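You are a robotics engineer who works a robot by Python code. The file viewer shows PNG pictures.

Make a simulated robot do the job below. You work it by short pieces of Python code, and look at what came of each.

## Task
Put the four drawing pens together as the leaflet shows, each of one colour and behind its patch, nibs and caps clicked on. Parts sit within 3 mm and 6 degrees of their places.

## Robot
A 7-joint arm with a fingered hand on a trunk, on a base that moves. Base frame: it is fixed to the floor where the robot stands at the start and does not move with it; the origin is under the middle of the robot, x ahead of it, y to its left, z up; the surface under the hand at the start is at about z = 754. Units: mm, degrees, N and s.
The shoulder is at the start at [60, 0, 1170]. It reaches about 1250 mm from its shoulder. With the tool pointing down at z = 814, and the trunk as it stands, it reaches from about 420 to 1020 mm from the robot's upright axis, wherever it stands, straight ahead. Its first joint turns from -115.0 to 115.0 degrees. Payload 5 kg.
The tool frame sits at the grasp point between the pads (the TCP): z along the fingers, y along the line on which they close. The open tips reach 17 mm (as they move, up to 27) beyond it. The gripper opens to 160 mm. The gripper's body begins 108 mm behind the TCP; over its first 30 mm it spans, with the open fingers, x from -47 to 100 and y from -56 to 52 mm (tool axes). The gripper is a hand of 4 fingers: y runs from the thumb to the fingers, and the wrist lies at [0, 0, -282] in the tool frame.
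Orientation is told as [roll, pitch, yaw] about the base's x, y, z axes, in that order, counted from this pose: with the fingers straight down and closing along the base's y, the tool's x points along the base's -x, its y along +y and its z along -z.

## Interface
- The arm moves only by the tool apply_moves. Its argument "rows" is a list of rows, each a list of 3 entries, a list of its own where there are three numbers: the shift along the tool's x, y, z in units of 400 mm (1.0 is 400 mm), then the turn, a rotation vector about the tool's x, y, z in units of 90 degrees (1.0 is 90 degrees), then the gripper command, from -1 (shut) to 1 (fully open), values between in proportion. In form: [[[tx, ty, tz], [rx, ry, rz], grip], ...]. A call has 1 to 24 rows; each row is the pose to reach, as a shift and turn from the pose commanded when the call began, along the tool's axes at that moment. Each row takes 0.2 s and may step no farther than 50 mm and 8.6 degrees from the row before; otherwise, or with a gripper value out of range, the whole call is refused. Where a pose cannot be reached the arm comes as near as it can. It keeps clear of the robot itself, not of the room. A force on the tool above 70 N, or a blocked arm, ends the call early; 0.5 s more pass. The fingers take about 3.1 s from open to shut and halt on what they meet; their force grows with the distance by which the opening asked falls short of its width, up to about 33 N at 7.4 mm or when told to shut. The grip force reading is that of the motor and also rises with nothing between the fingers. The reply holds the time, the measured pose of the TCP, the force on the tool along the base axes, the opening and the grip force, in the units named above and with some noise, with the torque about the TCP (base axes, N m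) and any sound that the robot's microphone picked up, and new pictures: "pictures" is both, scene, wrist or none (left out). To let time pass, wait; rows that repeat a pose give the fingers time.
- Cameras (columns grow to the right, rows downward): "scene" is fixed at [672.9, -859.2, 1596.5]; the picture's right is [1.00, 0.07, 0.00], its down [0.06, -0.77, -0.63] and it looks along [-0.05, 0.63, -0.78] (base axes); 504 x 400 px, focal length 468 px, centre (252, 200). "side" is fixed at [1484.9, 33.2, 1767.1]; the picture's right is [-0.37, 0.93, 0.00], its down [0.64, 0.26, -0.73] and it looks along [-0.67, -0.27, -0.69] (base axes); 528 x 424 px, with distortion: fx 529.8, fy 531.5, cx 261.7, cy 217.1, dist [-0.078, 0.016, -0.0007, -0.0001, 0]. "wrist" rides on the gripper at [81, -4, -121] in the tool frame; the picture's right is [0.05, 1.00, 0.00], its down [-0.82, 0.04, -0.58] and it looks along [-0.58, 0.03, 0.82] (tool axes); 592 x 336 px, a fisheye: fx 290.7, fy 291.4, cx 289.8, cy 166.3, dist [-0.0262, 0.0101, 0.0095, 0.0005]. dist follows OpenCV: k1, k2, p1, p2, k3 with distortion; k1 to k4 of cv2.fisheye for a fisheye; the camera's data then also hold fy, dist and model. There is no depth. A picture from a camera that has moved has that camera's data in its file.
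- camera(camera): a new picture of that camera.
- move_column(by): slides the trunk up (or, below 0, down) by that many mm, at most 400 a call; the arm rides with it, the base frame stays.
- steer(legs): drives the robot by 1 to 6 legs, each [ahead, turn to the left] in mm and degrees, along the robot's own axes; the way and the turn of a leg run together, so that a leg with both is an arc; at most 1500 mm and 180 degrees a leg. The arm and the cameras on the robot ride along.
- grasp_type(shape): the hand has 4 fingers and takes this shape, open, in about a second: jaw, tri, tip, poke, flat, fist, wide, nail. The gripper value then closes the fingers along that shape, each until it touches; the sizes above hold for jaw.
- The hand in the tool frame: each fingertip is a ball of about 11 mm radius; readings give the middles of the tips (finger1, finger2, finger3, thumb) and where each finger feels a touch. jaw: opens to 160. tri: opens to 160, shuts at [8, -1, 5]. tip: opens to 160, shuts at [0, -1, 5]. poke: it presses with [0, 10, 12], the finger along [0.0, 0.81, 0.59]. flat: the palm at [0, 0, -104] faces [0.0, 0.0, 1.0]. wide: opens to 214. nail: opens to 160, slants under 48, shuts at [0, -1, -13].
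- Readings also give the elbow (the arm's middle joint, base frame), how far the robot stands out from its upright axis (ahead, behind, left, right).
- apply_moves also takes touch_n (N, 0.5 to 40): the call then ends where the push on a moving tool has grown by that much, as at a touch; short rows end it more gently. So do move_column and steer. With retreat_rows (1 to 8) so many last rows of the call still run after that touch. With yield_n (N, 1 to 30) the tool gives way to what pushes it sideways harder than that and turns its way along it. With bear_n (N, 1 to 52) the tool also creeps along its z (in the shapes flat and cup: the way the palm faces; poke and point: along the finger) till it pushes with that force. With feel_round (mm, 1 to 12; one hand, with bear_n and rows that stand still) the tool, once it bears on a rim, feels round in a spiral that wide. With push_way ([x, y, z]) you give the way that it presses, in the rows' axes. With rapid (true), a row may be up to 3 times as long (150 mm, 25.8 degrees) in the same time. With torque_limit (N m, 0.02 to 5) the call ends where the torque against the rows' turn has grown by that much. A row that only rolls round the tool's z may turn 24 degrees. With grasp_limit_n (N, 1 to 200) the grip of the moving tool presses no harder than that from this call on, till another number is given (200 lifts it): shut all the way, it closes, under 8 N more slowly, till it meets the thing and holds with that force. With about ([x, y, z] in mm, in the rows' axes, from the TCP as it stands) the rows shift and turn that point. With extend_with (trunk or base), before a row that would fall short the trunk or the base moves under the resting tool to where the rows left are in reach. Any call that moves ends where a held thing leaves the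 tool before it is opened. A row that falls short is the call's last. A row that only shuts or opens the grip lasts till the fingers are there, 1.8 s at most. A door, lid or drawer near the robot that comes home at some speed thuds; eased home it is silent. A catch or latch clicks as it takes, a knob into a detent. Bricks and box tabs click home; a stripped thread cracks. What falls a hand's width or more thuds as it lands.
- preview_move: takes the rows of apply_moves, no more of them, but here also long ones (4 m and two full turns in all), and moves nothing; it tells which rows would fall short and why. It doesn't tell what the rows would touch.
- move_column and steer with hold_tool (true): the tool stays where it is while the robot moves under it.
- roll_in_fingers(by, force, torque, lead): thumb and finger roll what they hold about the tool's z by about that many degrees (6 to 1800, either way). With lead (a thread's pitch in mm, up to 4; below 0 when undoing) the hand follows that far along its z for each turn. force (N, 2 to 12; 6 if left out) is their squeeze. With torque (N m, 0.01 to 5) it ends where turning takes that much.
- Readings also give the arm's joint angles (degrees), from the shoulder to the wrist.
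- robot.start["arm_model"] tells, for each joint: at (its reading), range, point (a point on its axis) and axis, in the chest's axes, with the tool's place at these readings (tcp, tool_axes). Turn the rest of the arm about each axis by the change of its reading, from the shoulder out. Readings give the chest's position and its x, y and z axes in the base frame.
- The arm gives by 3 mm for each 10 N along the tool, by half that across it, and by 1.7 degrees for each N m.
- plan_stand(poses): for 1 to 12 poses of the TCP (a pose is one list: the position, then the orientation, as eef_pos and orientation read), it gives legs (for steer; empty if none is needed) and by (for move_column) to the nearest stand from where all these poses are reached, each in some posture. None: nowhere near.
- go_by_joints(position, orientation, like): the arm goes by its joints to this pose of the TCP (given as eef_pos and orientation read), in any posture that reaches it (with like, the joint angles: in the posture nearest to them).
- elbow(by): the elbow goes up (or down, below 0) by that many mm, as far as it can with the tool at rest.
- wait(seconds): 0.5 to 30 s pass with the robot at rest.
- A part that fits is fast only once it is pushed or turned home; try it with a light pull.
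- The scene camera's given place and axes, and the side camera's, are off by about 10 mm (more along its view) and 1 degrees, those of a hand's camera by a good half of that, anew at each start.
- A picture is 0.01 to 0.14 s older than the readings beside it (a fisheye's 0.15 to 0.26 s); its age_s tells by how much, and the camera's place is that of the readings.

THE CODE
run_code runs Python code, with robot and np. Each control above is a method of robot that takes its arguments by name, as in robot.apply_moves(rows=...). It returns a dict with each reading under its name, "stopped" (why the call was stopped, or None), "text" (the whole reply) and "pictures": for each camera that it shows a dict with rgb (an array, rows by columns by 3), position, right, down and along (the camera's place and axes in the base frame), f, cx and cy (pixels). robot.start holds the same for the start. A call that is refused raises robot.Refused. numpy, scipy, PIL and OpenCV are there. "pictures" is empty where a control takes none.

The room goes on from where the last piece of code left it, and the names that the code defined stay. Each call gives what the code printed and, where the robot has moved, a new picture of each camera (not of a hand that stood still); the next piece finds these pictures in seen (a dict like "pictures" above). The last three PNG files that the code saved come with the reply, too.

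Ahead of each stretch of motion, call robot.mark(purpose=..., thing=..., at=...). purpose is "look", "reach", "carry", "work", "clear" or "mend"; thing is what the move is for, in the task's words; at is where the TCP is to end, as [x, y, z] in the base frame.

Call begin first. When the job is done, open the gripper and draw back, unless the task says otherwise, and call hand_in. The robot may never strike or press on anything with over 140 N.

Request:
begin()

```text
The code runs in /workdir/runs/start0.
time: 0.0
eef_pos: [599.2, -220.9, 1093.9]
orientation: [0.0, 0.0, -0.1]
force: [0.0, 0.5, 0.1]
wrist_torque: [-0.01, -0.05, 0.0]
opening: 160.1
finger_force: 0.1
shape: jaw
fingertips: [[30.0, 89.4, 7.1], [-0.3, 89.8, 7.1], [-29.8, 89.9, 7.6], [0.2, -92.0, 3.6]]
joint angles: [43.8, 19.8, 25.9, 110.7, -10.8, 51.8, -102.6]
elbow: [220.6, -129.9, 1627.8]
trunk travel left (down, up): [-525.0, 465.0]
robot x, y, heading: [0.1, 1.3, -0.1]
stands out: [660.0, 310.0, 350.0, 350.0]
chest position: [0.4, -0.5, 1169.9]
chest axes: [[1.0, 0.0, -0.0001], [0.0, 1.0, 0.0], [0.0001, 0.0, 1.0]]
at 0 s; pictures: scene, wrist, side
```

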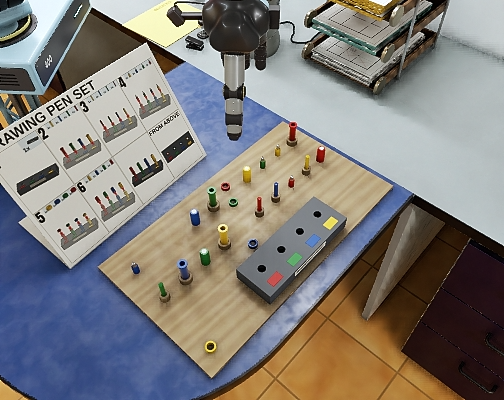

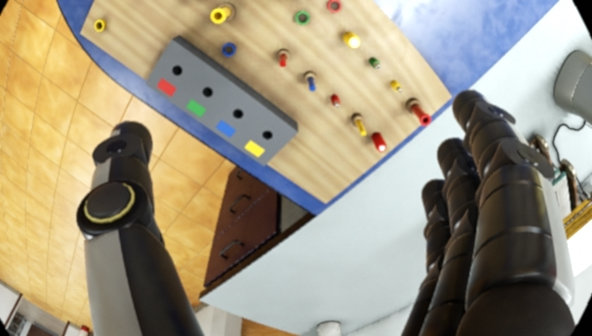

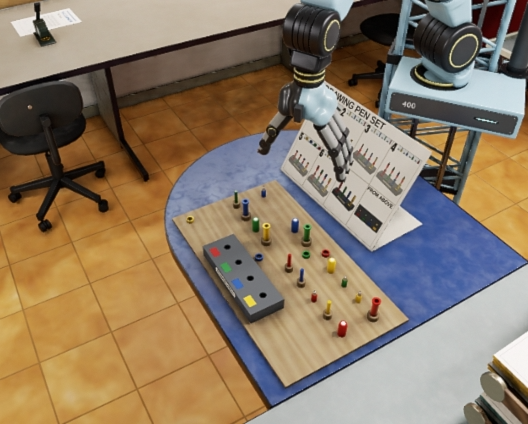

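```python
import numpy as np, cv2
from PIL import Image
print(robot.start.keys())
print(robot.start['text'])
for k,v in robot.start['pictures'].items():
    print(k,{a:(b if a!='rgb' else b.shape) for a,b in v.items()})
print(robot.start['arm_model'])
def up(img,box,s,name,interp=cv2.INTER_CUBIC):
    x0,y0,x1,y1=box
    c=cv2.resize(img[y0:y1,x0:x1],None,fx=s,fy=s,interpolation=interp)
    Image.fromarray(c).save(name)
P=robot.start['pictures']
up(P['scene']['rgb'],(0,30,220,280),5,'a.png')
up(P['scene']['rgb'],(90,110,400,390),4,'b.png')
up(P['side']['rgb'],(160,70,440,390),4,'c.png')
```

```text
dict_keys(['stopped', 'text', 'time', 'eef_pos', 'orientation', 'force', 'wrist_torque', 'opening', 'finger_force', 'shape', 'fingertips', 'joint angles', 'elbow', 'trunk travel left (down, up)', 'robot x, y, heading', 'stands out', 'chest position', 'chest axes', 'pictures', 'arm_model'])
time: 0.0
eef_pos: [599.2, -220.9, 1093.9]
orientation: [0.0, 0.0, -0.1]
force: [0.0, 0.5, 0.1]
wrist_torque: [-0.01, -0.05, 0.0]
opening: 160.1
finger_force: 0.1
shape: jaw
fingertips: [[30.0, 89.4, 7.1], [-0.3, 89.8, 7.1], [-29.8, 89.9, 7.6], [0.2, -92.0, 3.6]]
joint angles: [43.8, 19.8, 25.9, 110.7, -10.8, 51.8, -102.6]
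elbow: [220.6, -129.9, 1627.8]
trunk travel left (down, up): [-525.0, 465.0]
robot x, y, heading: [0.1, 1.3, -0.1]
stands out: [660.0, 310.0, 350.0, 350.0]
chest position: [0.4, -0.5, 1169.9]
chest axes: [[1.0, 0.0, -0.0001], [0.0, 1.0, 0.0], [0.0001, 0.0, 1.0]]
scene {'position': array([ 672.9, -859.2, 1596.5]), 'right': array([0.9972, 0.0747, 0.    ]), 'down': array([ 0.058 , -0.7731, -0.6316]), 'along': array([-0.0472,  0.6298, -0.7753]), 'f': 468.3, 'cx': 252.0, 'cy': 200.0, 'age_s': 0.019, 'rgb': (400, 504, 3)}
wrist {'position': array([ 518. , -223.8, 1213.3]), 'right': array([-0.052 ,  0.9987,  0.0018]), 'down': array([0.8155, 0.0415, 0.5773]), 'along': array([ 0.5764,  0.0315, -0.8165]), 'f': 290.7, 'cx': 289.8, 'cy': 166.3, 'fy': 291.4, 'dist': array([-0.0262,  0.0101,  0.0095,  0.0005]), 'model': 'fisheye', 'age_s': 0.247, 'rgb': (336, 592, 3)}
side {'position': array([1484.9,   33.2, 1767.1]), 'right': array([-0.3729,  0.9279,  0.    ]), 'down': array([ 0.6373,  0.2561, -0.7268]), 'along': array([-0.6744, -0.271 , -0.6869]), 'f': 529.8, 'cx': 261.7, 'cy': 217.1, 'fy': 531.5, 'dist': array([-0.078 ,  0.016 , -0.0007, -0.0001,  0.    ]), 'model': 'radial', 'age_s': 0.031, 'rgb': (424, 528, 3)}
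{'at': [43.84, 19.77, 25.91, 110.74, -10.77, 51.84, -102.57], 'range': [[-112.0, 112.0], [-18.0, 155.0], [-147.0, 147.0], [2.0, 147.0], [-164.0, 164.0], [-115.0, 115.0], [-172.0, 172.0]], 'point': [[59.9, 0.0, -99.9], [59.9, 0.0, 0.1], [96.5, -35.0, 141.0], [221.2, -128.6, 456.7], [358.2, -167.4, 399.0], [598.7, -220.8, 205.4], [598.8, -220.8, 135.4]], 'axis': [[0.0001, 0.0, -1.0], [0.6926, 0.7213, 0.0], [0.244, -0.2343, 0.9411], [0.3264, 0.9336, 0.1478], [0.7677, -0.1705, -0.6177], [0.2175, 0.9761, 0.0008], [0.0004, 0.0008, -1.0]], 'slides': [False, False, False, False, False, False, False], 'tcp': [598.8, -220.6, -76.3], 'tool_axes': [[-1.0, -0.0001, -0.0004], [-0.0001, 1.0, 0.0008], [0.0004, 0.0008, -1.0]]}
at 0 s; pictures: a.png, b.png, c.png
```

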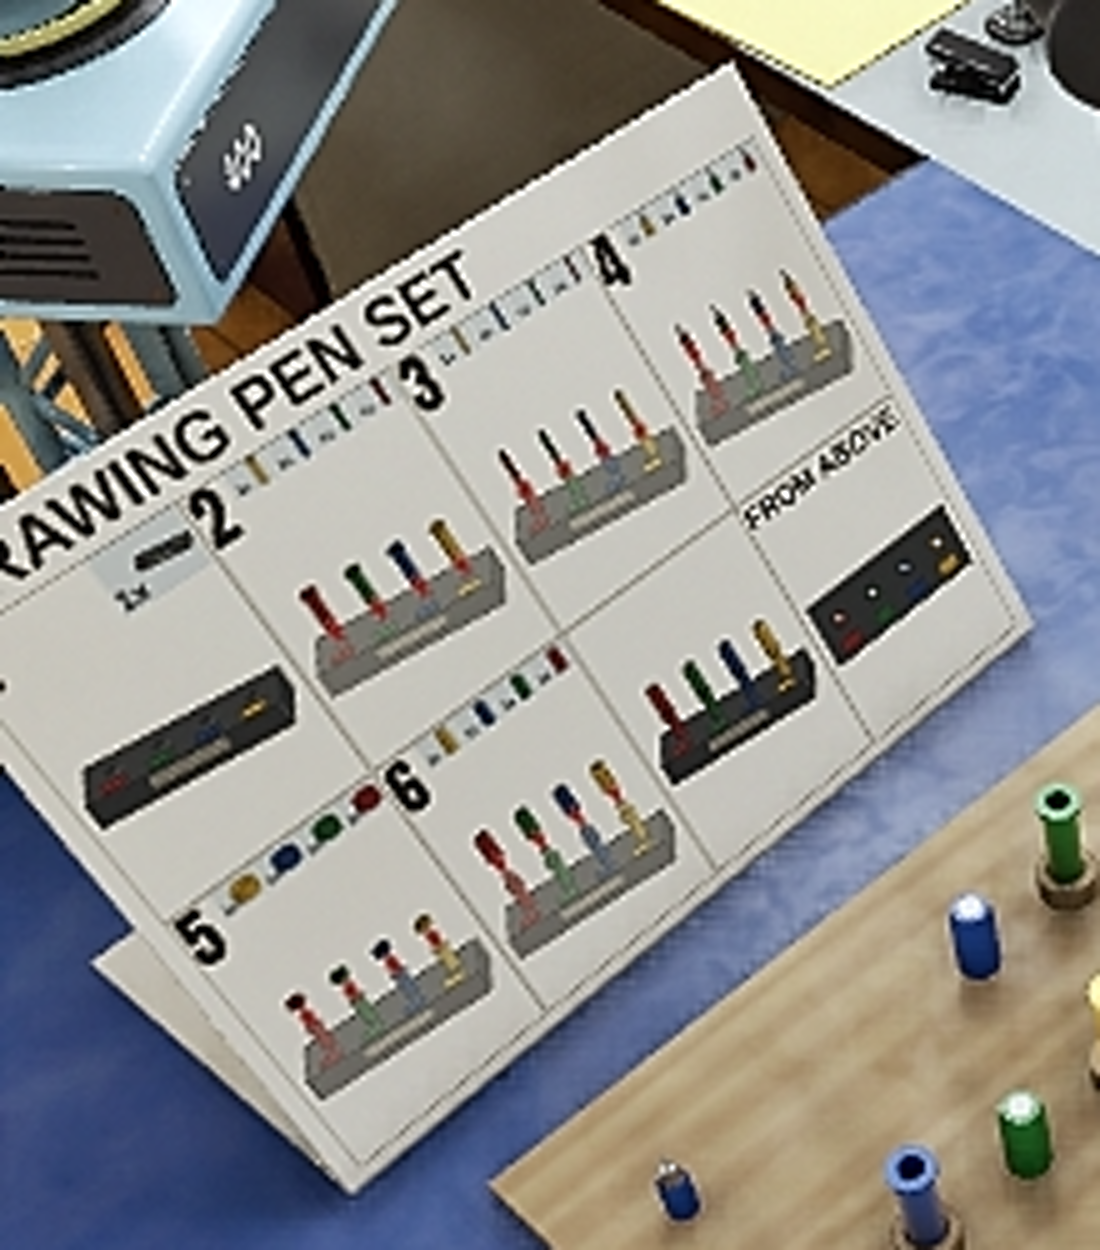

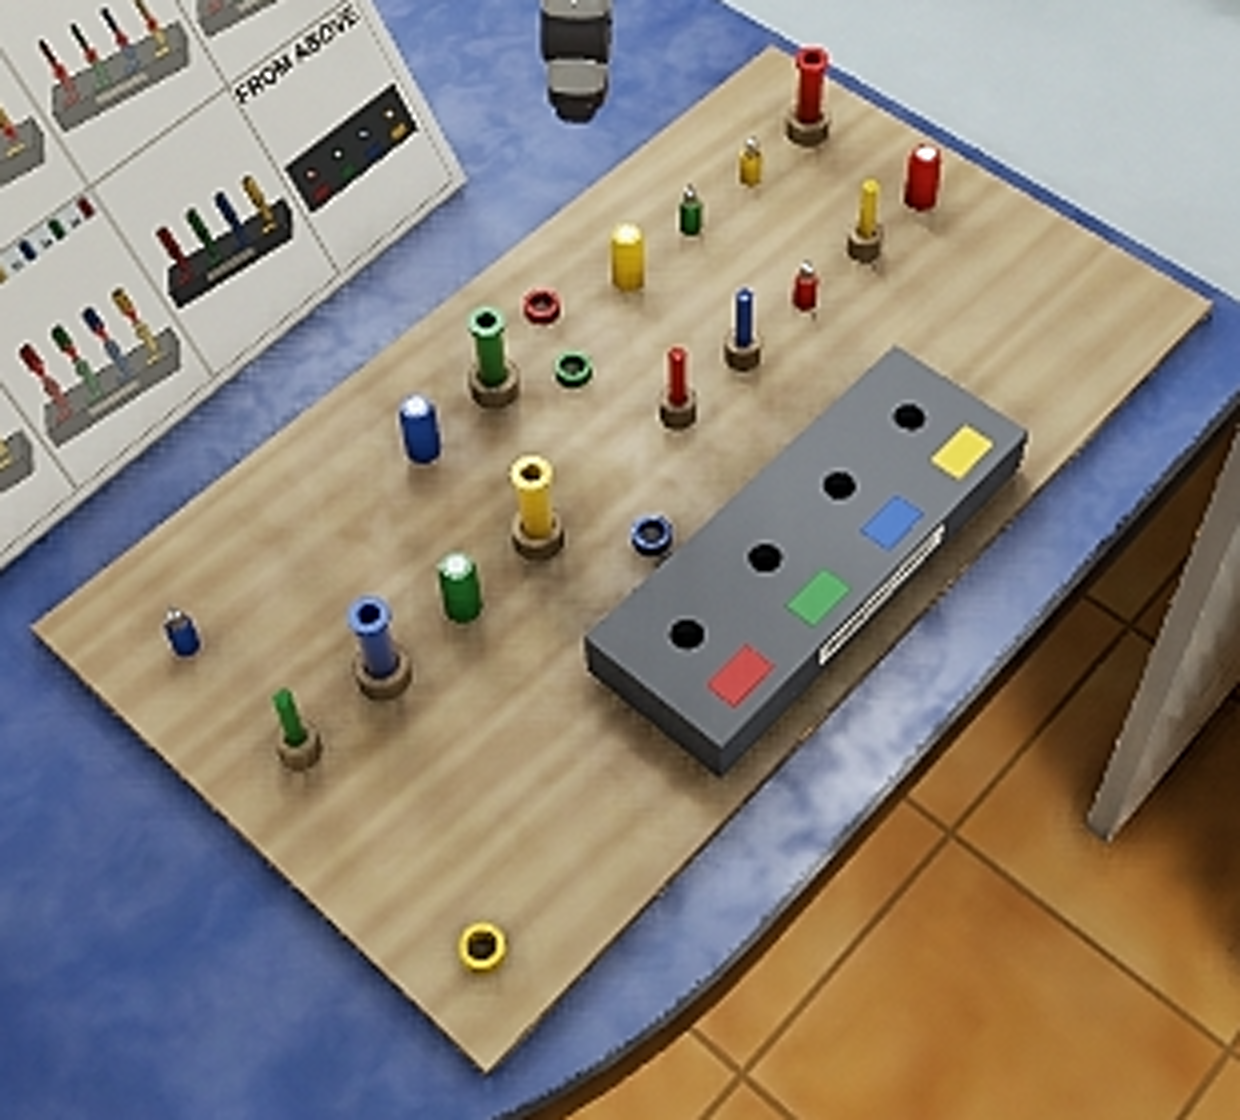

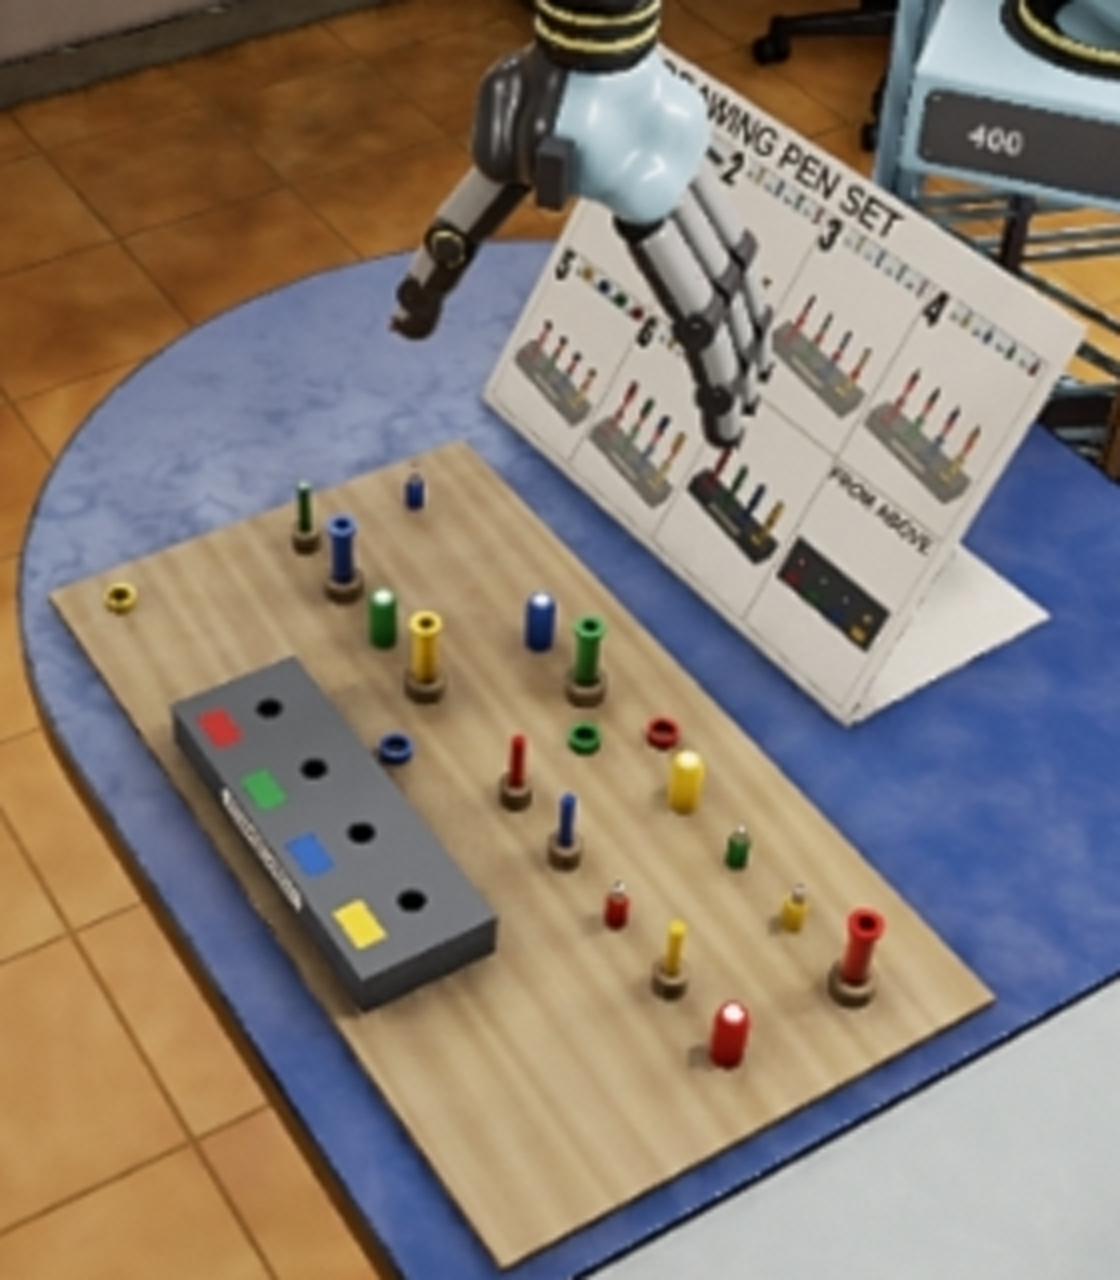

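```python
import time
def avg(cam,n=8):
    ims=[];d=None
    for i in range(n):
        r=robot.camera(camera=cam)
        d=r['pictures'][cam]
        ims.append(d['rgb'].astype(np.float32))
    d=dict(d); d['rgb']=np.clip(np.mean(ims,0),0,255).astype(np.uint8); d['f32']=np.mean(ims,0); d['sd']=np.std(ims,0).mean()
    return d
t=time.time()
S0=avg('scene',12); D0=avg('side',12); W0=avg('wrist',8)
print(time.time()-t,S0['sd'],D0['sd'],W0['sd'])
print(robot.camera(camera='scene')['text'])
def rect(img,quad,w,h,name):
    H=cv2.getPerspectiveTransform(np.float32([[0,0],[w,0],[w,h],[0,h]]),np.float32(quad))
    o=cv2.warpPerspective(img,H,(w,h),flags=cv2.INTER_LANCZOS4|cv2.WARP_INVERSE_MAP)
    Image.fromarray(o).save(name)
rect(S0['rgb'],[[-32,146],[146.5,42],[206,155],[70.5,268]],1500,1000,'a.png')
rect(D0['rgb'],[[318,77],[431.5,151],[372,250],[281,170]],1500,1000,'b.png')
up(W0['rgb'],(70,0,470,220),3.5,'c.png')
```

```text
19.00587749481201 0.7111686 0.7158388 4.4686117
taken
at 0 s; pictures: a.png, b.png, c.png
```

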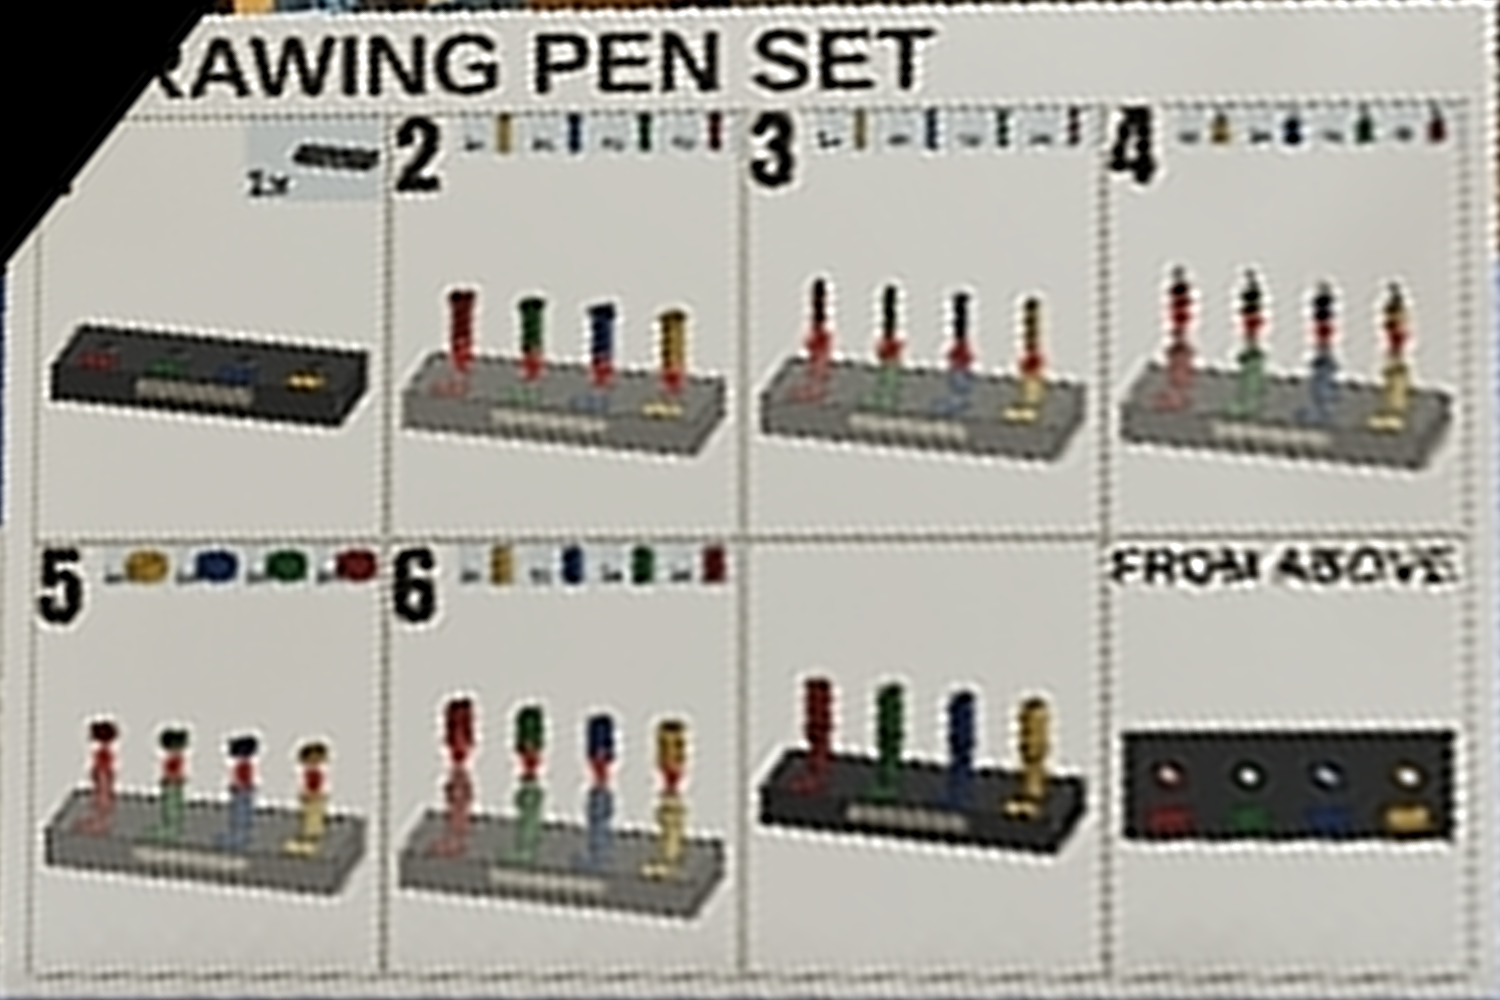

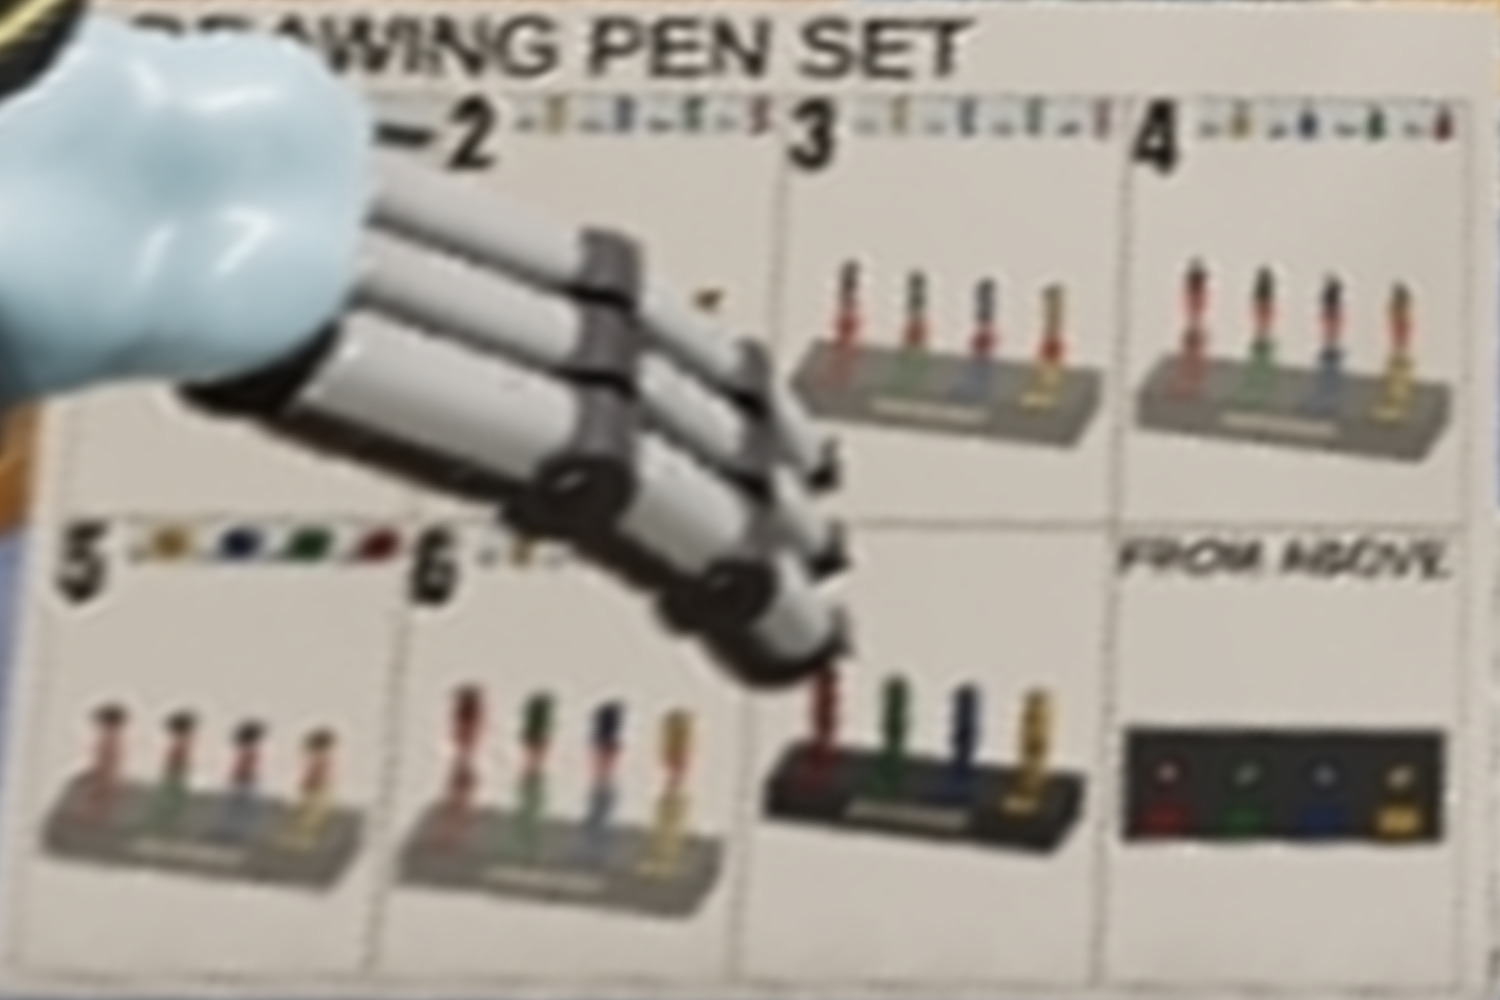

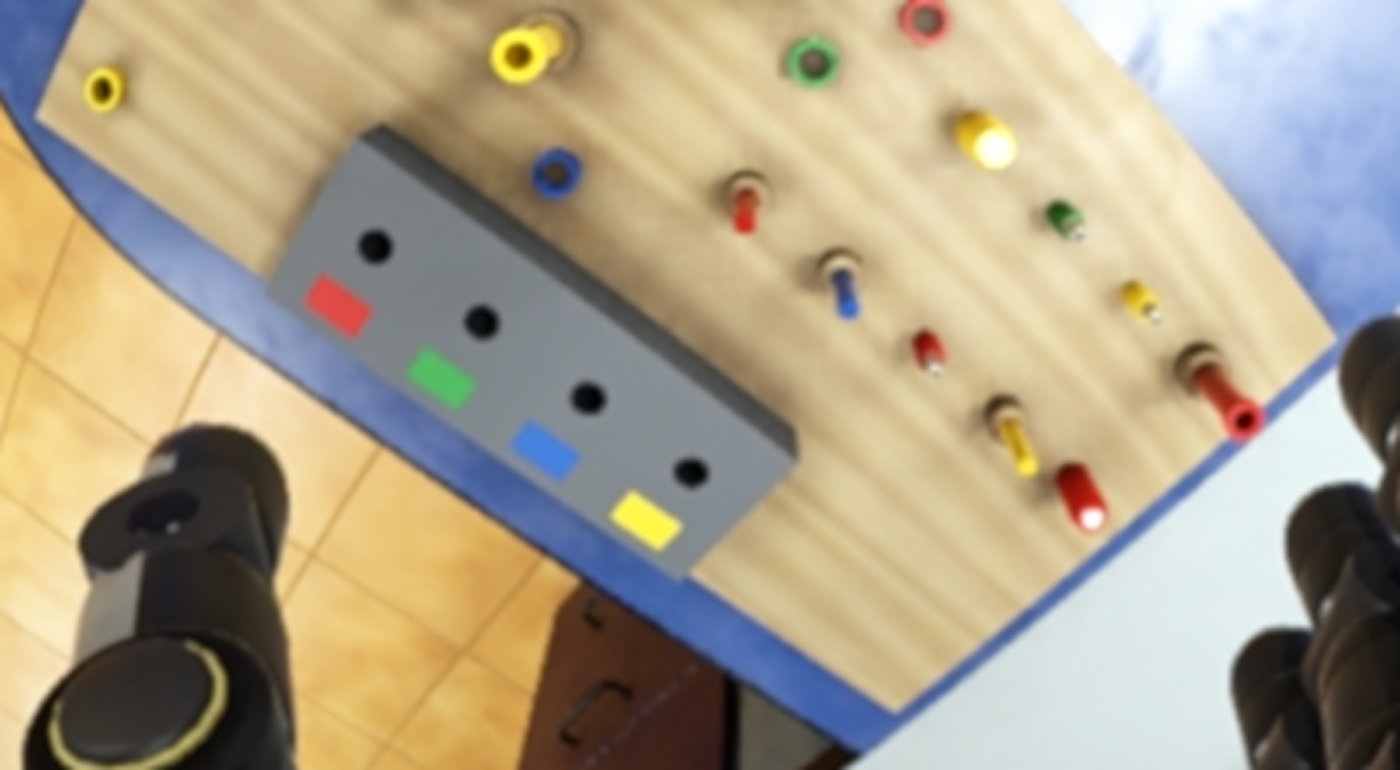

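```python
from scipy.spatial.transform import Rotation as Rot
from scipy.optimize import least_squares
import pickle
def camR(c): return np.array([c['right'],c['down'],c['along']],float)
def proj(c,X):
    X=np.atleast_2d(np.asarray(X,float))
    p=(X-c['position'])@camR(c).T
    fx=c['f']; fy=c.get('fy',fx); m=c.get('model')
    if m=='fisheye':
        r=np.hypot(p[:,0],p[:,1]); th=np.arctan2(r,p[:,2]); k=c['dist']
        td=th*(1+k[0]*th**2+k[1]*th**4+k[2]*th**6+k[3]*th**8)
        s=td/np.maximum(r,1e-9); x=p[:,0]*s; y=p[:,1]*s
    else:
        x=p[:,0]/p[:,2]; y=p[:,1]/p[:,2]
        if m=='radial':
            k1,k2,p1,p2,k3=c['dist']; r2=x*x+y*y; g=1+k1*r2+k2*r2*r2+k3*r2**3
            x,y=x*g+2*p1*x*y+p2*(r2+2*x*x), y*g+p1*(r2+2*y*y)+2*p2*x*y
    return np.stack([fx*x+c['cx'],fy*y+c['cy']],1)
def ray(c,uv):
    uv=np.atleast_2d(np.asarray(uv,float)); fx=c['f']; fy=c.get('fy',fx); m=c.get('model')
    x=(uv[:,0]-c['cx'])/fx; y=(uv[:,1]-c['cy'])/fy
    if m=='fisheye':
        td=np.hypot(x,y); th=td.copy(); k=c['dist']
        for i in range(10):
            f=th*(1+k[0]*th**2+k[1]*th**4+k[2]*th**6+k[3]*th**8)-td
            df=1+3*k[0]*th**2+5*k[1]*th**4+7*k[2]*th**6+9*k[3]*th**8
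            th=th-f/df
        s=np.sin(th)/np.maximum(td,1e-9); d=np.stack([x*s,y*s,np.cos(th)],1)
    else:
        if m=='radial':
            k1,k2,p1,p2,k3=c['dist']; x0,y0=x.copy(),y.copy()
            for i in range(20):
                r2=x*x+y*y; g=1+k1*r2+k2*r2*r2+k3*r2**3
                x,y=(x0-2*p1*x*y-p2*(r2+2*x*x))/g,(y0-p1*(r2+2*y*y)-2*p2*x*y)/g
        d=np.stack([x,y,np.ones_like(x)],1); d/=np.linalg.norm(d,axis=1)[:,None]
    return d@camR(c)
def onz(c,uv,z):
    d=ray(c,uv); t=(z-c['position'][2])/d[:,2]; return c['position']+d*t[:,None]
def tri(obs):
    A=np.zeros((3,3)); b=np.zeros(3)
    for c,uv in obs:
        d=ray(c,uv)[0]; M=np.eye(3)-np.outer(d,d); A+=M; b+=M@c['position']
    return np.linalg.solve(A,b)
def tiles(c,cs,half,s,name,cols=5,labels=None,marks=None,gain=1.0):
    img=c['rgb']; T=[]
    for i,(u,v) in enumerate(cs):
        u=int(round(u)); v=int(round(v))
        pad=cv2.copyMakeBorder(img,200,200,200,200,cv2.BORDER_CONSTANT)
        t=pad[v+200-half:v+200+half+1,u+200-half:u+200+half+1]
        t=cv2.resize(t,None,fx=s,fy=s,interpolation=cv2.INTER_CUBIC).copy()
        if gain!=1.0: t=np.clip(255*(t/255.)**(1/gain),0,255).astype(np.uint8)
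        if marks is not None:
            for (a,b) in marks:
                x=(a-(u-half)+.5)*s-.5; y=(b-(v-half)+.5)*s-.5
                if 0<=x<t.shape[1] and 0<=y<t.shape[0]: cv2.circle(t,(int(round(x)),int(round(y))),1,(255,0,255),-1)
        cv2.putText(t,f"{labels[i] if labels else ''} {u},{v}",(3,14),cv2.FONT_HERSHEY_SIMPLEX,0.5,(0,0,0),3)
        cv2.putText(t,f"{labels[i] if labels else ''} {u},{v}",(3,14),cv2.FONT_HERSHEY_SIMPLEX,0.5,(255,255,255),1)
        T.append(t)
    while len(T)%cols: T.append(np.zeros_like(T[0]))
    Image.fromarray(np.vstack([np.hstack(T[i:i+cols]) for i in range(0,len(T),cols)])).save(name)
# hand-read features (enlarged picture coordinates -> pixels)
fs=lambda x,y:(90+(x+.5)/4-.5,110+(y+.5)/4-.5)
fd=lambda x,y:(160+(x+.5)/4-.5,70+(y+.5)/4-.5)
fw=lambda x,y:(70+(x+.5)/3.5-.5,(y+.5)/3.5-.5)
F={ 'hR':[fs(687,634),fd(268,708),fw(375,246)],'hG':[fs(765,558),fd(314,769),fw(482,323)],'hB':[fs(839,485),fd(361,833),fw(588,398)],'hY':[fs(909,416),fd(412,901),fw(691,472)],
'pR':[fs(741,676),fd(219,729),fw(338,306)],'pG':[fs(818,597),fd(264,790),fw(441,379)],'pB':[fs(892,522),fd(310,854),fw(545,451)],'pY':[fs(962,452),fd(359,924),fw(646,520)],
'barR':[fs(812,58),fd(866,922),fw(1244,419)],'barG':[fs(486,320),fd(590,627),None],'barB':[fs(369,613),fd(341,526),None],'barY':[fs(531,472),fd(426,623),fw(518,55)],
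'refR':[fs(677,353),fd(518,740),fw(744,224)],'refG':[fs(283,695),fd(304,486),None],'refB':[fs(744,294),fd(568,799),fw(849,309)],'refY':[fs(870,185),fd(677,928),fw(1027,467)],
'nibR':[fs(807,265),fd(619,884),fw(936,371)],'nibG':[fs(689,188),fd(740,827),fw(1078,236)],'nibB':[fs(173,612),fd(414,470),None],'nibY':[fs(752,141),fd(799,887),fw(1155,317)],
'rinR':[fs(541,303),fd(662,730),fw(925,20)],'rinG':[fs(573,366),fd(584,736),fw(813,62)],'rinB':[fs(651,532),fd(395,746),fw(556,174)],'rinY':[fs(481,945),fd(120,595),fw(104,90)],
'capR':[fs(926,153),fd(734,1012),fw(1091,517)],'capG':[fs(456,566),fd(382,597),None],'capB':[fs(416,405),fd(540,600),None],'capY':[fs(626,234),fd(688,761),fw(994,148)],
'c1':[fs(32,628),fd(463,441),None],'c2':[fs(775,46),fd(995,996),fw(1337,340)],'c3':[fs(1212,306),fd(507,1266),fw(897,714)],'c4':[fs(486,1071),fd(50,595),fw(36,118)]}
cams=[S0,D0,W0]
for k,v in F.items():
    X=tri([(c,u) for c,u in zip(cams,v) if u is not None])
    print(k,X.round(1),[ (proj(c,X)[0]-u).round(1) for c,u in zip(cams,v) if u is not None])
names=[k for k in F if k[:3] in('bar','ref','nib','rin','cap')]
tiles(S0,[(F[k][0][0],F[k][0][1]+8) for k in names],17,9,'a.png',4,names)
tiles(D0,[(F[k][1][0],F[k][1][1]+8) for k in names],17,9,'b.png',4,names)
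```

```text
hR [ 651.9 -389.8  792.3] [array([-2.2,  5.1]), array([ 2.9, -2.2]), array([2.3, 6.4])]
hG [ 689.2 -342.   791.9] [array([-1.8,  4.8]), array([ 2.8, -1.9]), array([1.9, 5.8])]
hB [ 726.2 -294.5  792. ] [array([-1.7,  4.9]), array([ 3. , -1.7]), array([1.5, 5.7])]
hY [ 763.3 -246.5  792.2] [array([-1.6,  4.8]), array([ 3.2, -1.6]), array([1.1, 5.5])]
pR [ 679.9 -411.3  792.2] [array([-1.9,  5.2]), array([ 2.7, -2.2]), array([2.6, 5.9])]
pG [ 716.8 -363.6  792.4] [array([-1.6,  5. ]), array([ 2.7, -2. ]), array([2.2, 5.4])]
pB [ 753.7 -316.1  793. ] [array([-1.6,  4.9]), array([ 2.9, -1.6]), array([1.6, 5.3])]
pY [ 791.  -268.5  792.5] [array([-1.5,  4.8]), array([ 3.1, -1.4]), array([1.1, 5.2])]
barR [702.6   5.7 819.9] [array([-2.1,  3.7]), array([ 3.8, -1.6]), array([-1.3,  5.8])]
barG [ 540.4 -216.3  824.7] [array([1.9, 2.4]), array([ 1.9, -1.7])]
barB [ 508.8 -402.   822.9] [array([2.4, 2.8]), array([ 2. , -1.7])]
barY [ 566.8 -315.4  818.2] [array([-2.5,  4.4]), array([ 2.9, -2.3]), array([1.7, 7.7])]
refR [ 636.2 -226.8  811.4] [array([-1.9,  4.4]), array([ 3.2, -1.9]), array([0.6, 6.7])]
refG [ 474.5 -445.1  816.8] [array([2.3, 2.7]), array([ 1.8, -1.5])]
refB [ 670.6 -182.2  811.6] [array([-1.8,  4.3]), array([ 3.5, -1.7]), array([-0. ,  6.3])]
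refY [740.2 -93.4 812.2] [array([-1.6,  4.1]), array([ 3.8, -1.5]), array([-0.6,  5.5])]
nibR [ 705.3 -137.9  790.4] [array([-1.9,  3.9]), array([ 3.4, -1.4]), array([-0.4,  5.8])]
nibG [634.4 -82.8 791.1] [array([-1.7,  4. ]), array([ 3.8, -2.1]), array([-0.8,  6.1])]
nibB [ 405.  -391.2  794.1] [array([2.1, 2.6]), array([ 1.7, -1.6])]
nibY [668.5 -38.6 791.1] [array([-2.3,  3.4]), array([ 3.4, -1.5]), array([-1.,  6.])]
rinR [ 550.9 -155.8  764.9] [array([-2.5,  3.6]), array([ 3.4, -2.2]), array([-0.4,  7.3])]
rinG [ 574.2 -201.4  764. ] [array([-2.6,  4. ]), array([ 3.3, -2.1]), array([0.2, 7.4])]
rinB [ 627.9 -311.8  763.8] [array([-2.3,  4.6]), array([ 3.1, -2.1]), array([1.4, 6.7])]
rinY [ 567.6 -542.3  765.7] [array([-2.7,  5.1]), array([ 2.6, -2.8]), array([3.4, 6.1])]
capR [774.  -49.4 797.7] [array([-1.9,  4. ]), array([ 3.6, -1.2]), array([-0.5,  5.3])]
capG [ 542.6 -358.8  802. ] [array([2.1, 2.5]), array([ 1.9, -1.6])]
capB [ 507.3 -260.5  803.5] [array([2. , 2.4]), array([ 1.9, -1.7])]
capY [ 599.4 -126.8  796.1] [array([-2.1,  3.8]), array([ 3.6, -2. ]), array([-0.7,  6.9])]
c1 [ 322.5 -385.1  759.4] [array([1.9, 2.3]), array([ 1.4, -1.4])]
c2 [678.3  86.  758.7] [array([-2.8,  3.2]), array([ 3.5, -1.5]), array([-1.3,  5.8])]
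c3 [ 945.8 -121.4  756.2] [array([-1.7,  3.8]), array([ 2.8, -0.6]), array([0.4, 3.9])]
c4 [ 576.3 -595.1  756.4] [array([-2.7,  5.3]), array([ 2.2, -3.2]), array([4.3, 5.5])]
at 0 s; pictures: a.png, b.png
```

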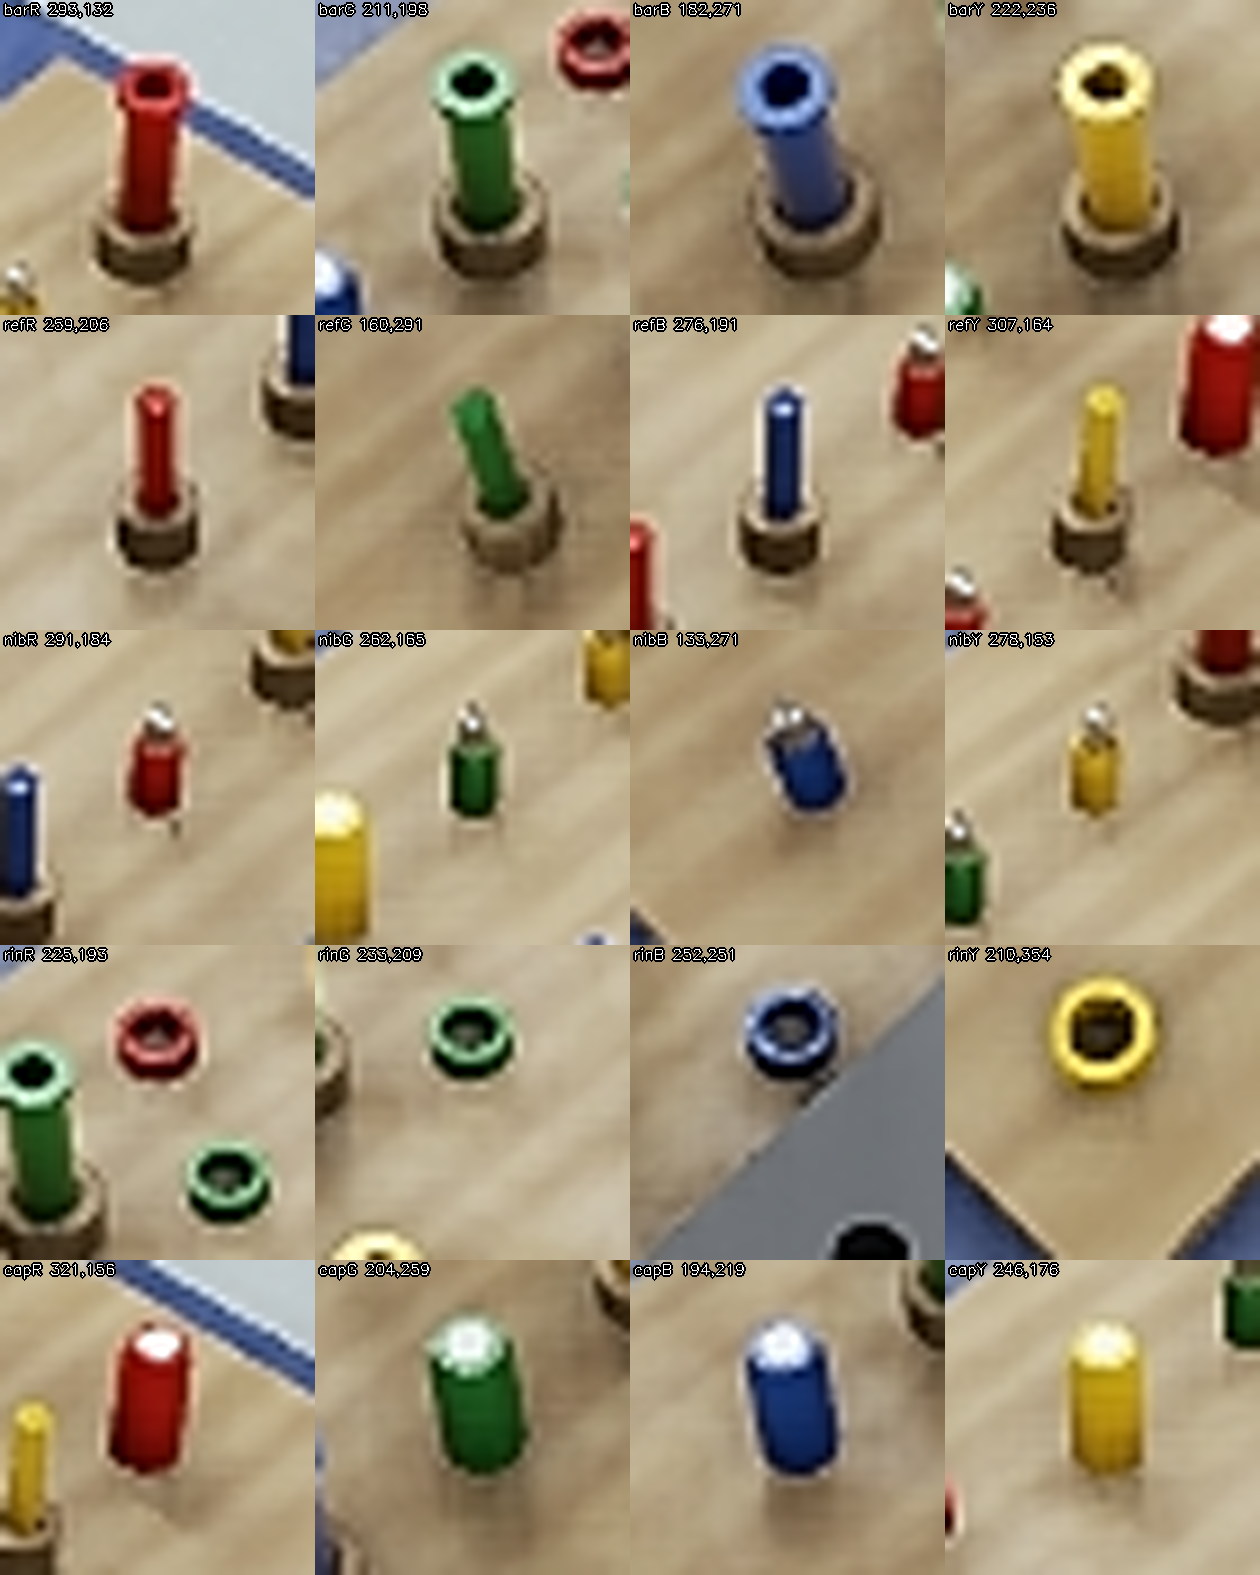

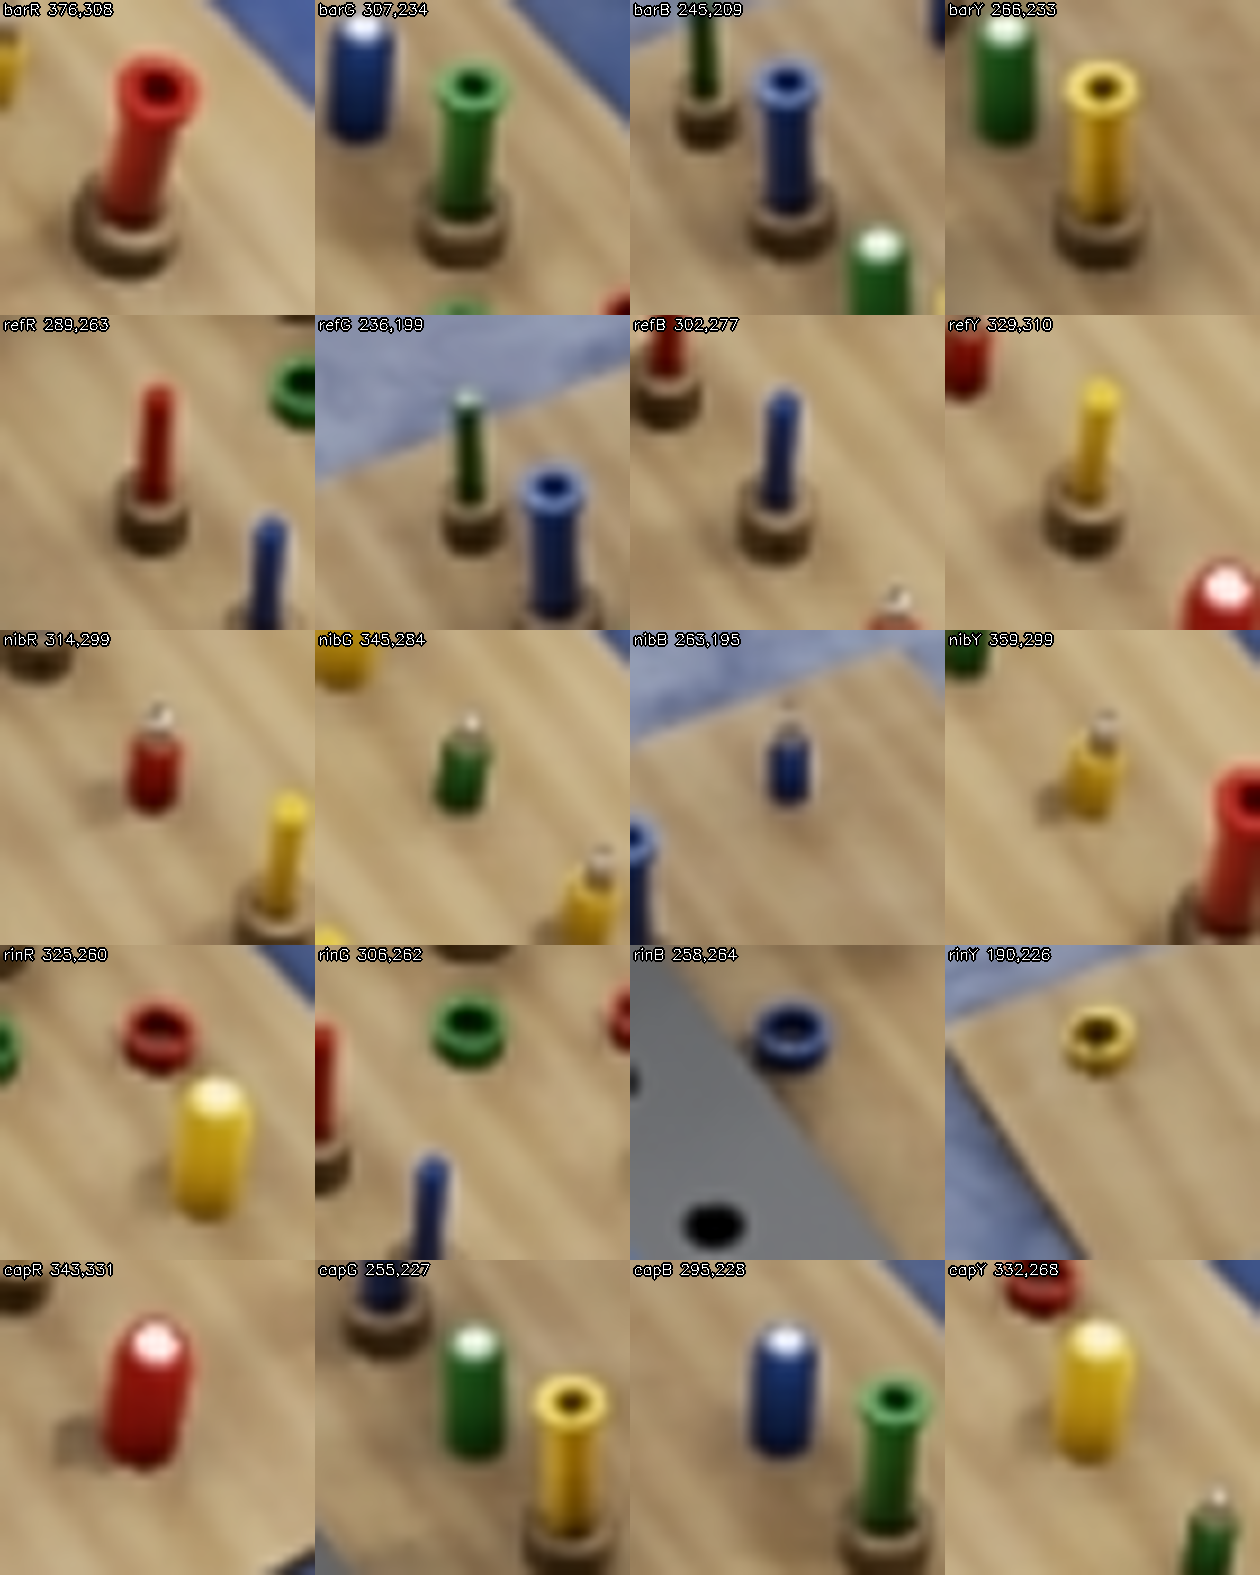

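```python
def adj(c,p):
    d=dict(c); R=Rot.from_rotvec(np.radians(p[3:6])).as_matrix()
    d['position']=np.array(c['position'],float)+p[:3]
    U,_,Vt=np.linalg.svd(camR(c)); M=U@Vt
    d['right'],d['down'],d['along']=M@R.T
    return d
keys=list(F); grp=lambda k: 'hol' if k[0] in 'hp' else ('brd' if k[0]=='c' and k[1].isdigit() else k[:3])
G=sorted(set(map(grp,keys)))
X0={k:tri([(c,u) for c,u in zip(cams,F[k]) if u is not None]) for k in keys}
def unp(x):
    cs=[adj(c,x[6*i:6*i+6]) for i,c in enumerate(cams)]
    zs=dict(zip(G,x[18:18+len(G)])); xy=x[18+len(G):].reshape(-1,2)
    return cs,zs,{k:np.array([*xy[i],zs[grp(k)]]) for i,k in enumerate(keys)}
def res(x):
    cs,zs,X=unp(x); r=[]
    for k in keys:
        for c,u in zip(cs,F[k]):
            if u is not None: r+=list((proj(c,X[k])[0]-u)/0.35)
    sg=np.array([7,7,7,.6,.6,.6]*2+[4,4,4,.35,.35,.35]); r+=list(x[:18]/sg)
    r.append((zs['brd']-754)/3)
    return np.array(r)
x0=np.r_[np.zeros(18),[np.mean([X0[k][2] for k in keys if grp(k)==g]) for g in G],np.ravel([X0[k][:2] for k in keys])]
o=least_squares(res,x0,loss='soft_l1')
cs,zs,X=unp(o.x); print(o.x[:18].reshape(3,6).round(2)); print({k:round(v,1) for k,v in zs.items()}, np.sqrt(np.mean(o.fun**2)))
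for k in keys: print(k,X[k].round(1))
print(np.linalg.norm(X['hR']-X['hY'])/3, np.degrees(np.arctan2(*(X['hY']-X['hR'])[[1,0]])))
fa=lambda x,y:((x+.5)/5-.5,30+(y+.5)/5-.5)
for nm,a,b in [('leaf bl',fa(352,1192),fd(484,400)),('leaf br',fa(1031,625),fd(849,720)),('leaf tr',fa(733,62),fd(1087,326))]:
    print(nm,tri([(cs[0],a),(cs[1],b)]).round(0))
for nm,a,b in [('holder back-red',fs(585,641),fd(294,656)),('holder front-red',fs(722,741),fd(172,706)),('holder front-yel',fs(1026,432),fd(361,980)),('holder back-yel',fs(895,346),fd(496,918))]:
    print(nm,tri([(cs[0],a),(cs[1],b)]).round(0))
for i in range(4):
    r=robot.camera(camera='wrist'); d=r['pictures']['wrist']; print(d['position'],d['right'],d['along'],d['age_s'])
print(r.keys())
```

```text
[[-0.29 -4.17  1.8  -0.35  0.96 -0.01]
 [-0.51  7.36 -0.27 -0.24  0.54 -0.37]
 [ 0.26 -0.49 -4.9   0.44 -0.26 -0.08]]
{'bar': np.float64(818.9), 'brd': np.float64(755.7), 'cap': np.float64(796.9), 'hol': np.float64(792.7), 'nib': np.float64(790.7), 'ref': np.float64(812.4), 'rin': np.float64(764.8)} 0.5185746614364556
hR [ 641.5 -388.   792.7]
hG [ 678.8 -340.5  792.7]
hB [ 715.6 -293.3  792.7]
hY [ 752.7 -245.8  792.7]
pR [ 669.4 -409.6  792.7]
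pG [ 706.2 -362.3  792.7]
pB [ 743.2 -315.   792.7]
pY [ 780.2 -267.7  792.7]
barR [693.8   6.8 818.9]
barG [ 521.2 -213.5  818.9]
barB [ 488.7 -401.6  818.9]
barY [ 557.2 -313.6  818.9]
refR [ 626.6 -225.6  812.4]
refG [ 453.7 -444.9  812.4]
refB [ 661.  -181.1  812.4]
refY [730.6 -92.9 812.4]
nibR [ 695.7 -137.1  790.7]
nibG [625.7 -81.6 790.7]
nibB [ 383.2 -390.2  790.7]
nibY [659.5 -37.5 790.7]
rinR [ 541.3 -154.   764.8]
rinG [ 564.5 -199.9  764.8]
rinB [ 617.7 -310.2  764.8]
rinY [ 556.8 -540.8  764.8]
capR [764.6 -49.1 796.9]
capG [ 522.8 -358.2  796.9]
capB [ 486.8 -258.   796.9]
capY [ 590.2 -125.6  796.9]
c1 [ 298.9 -383.8  755.7]
c2 [669.6  88.4 755.7]
c3 [ 935.1 -121.6  755.7]
c4 [ 565.3 -594.1  755.7]
60.15928655493278 51.969350842938745
leaf bl [ 239. -388.  750.]
leaf br [479. -44. 754.]
leaf tr [ 359.   40. 1015.]
holder back-red [ 591. -393.  791.]
holder front-red [ 662. -446.  794.]
holder front-yel [ 815. -252.  791.]
holder back-yel [ 746. -196.  791.]
[ 518.  -223.8 1213.3] [-0.052   0.9987  0.0018] [ 0.5764  0.0315 -0.8165] 0.247
[ 518.  -223.8 1213.3] [-0.052   0.9987  0.0018] [ 0.5764  0.0315 -0.8165] 0.247
[ 518.  -223.8 1213.3] [-0.052   0.9987  0.0018] [ 0.5764  0.0315 -0.8165] 0.247
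[ 518.  -223.8 1213.3] [-0.052   0.9987  0.0018] [ 0.5764  0.0315 -0.8165] 0.247
dict_keys(['stopped', 'text', 'taken', 'pictures'])
at 0 s; pictures: none, as the robot has not moved
```

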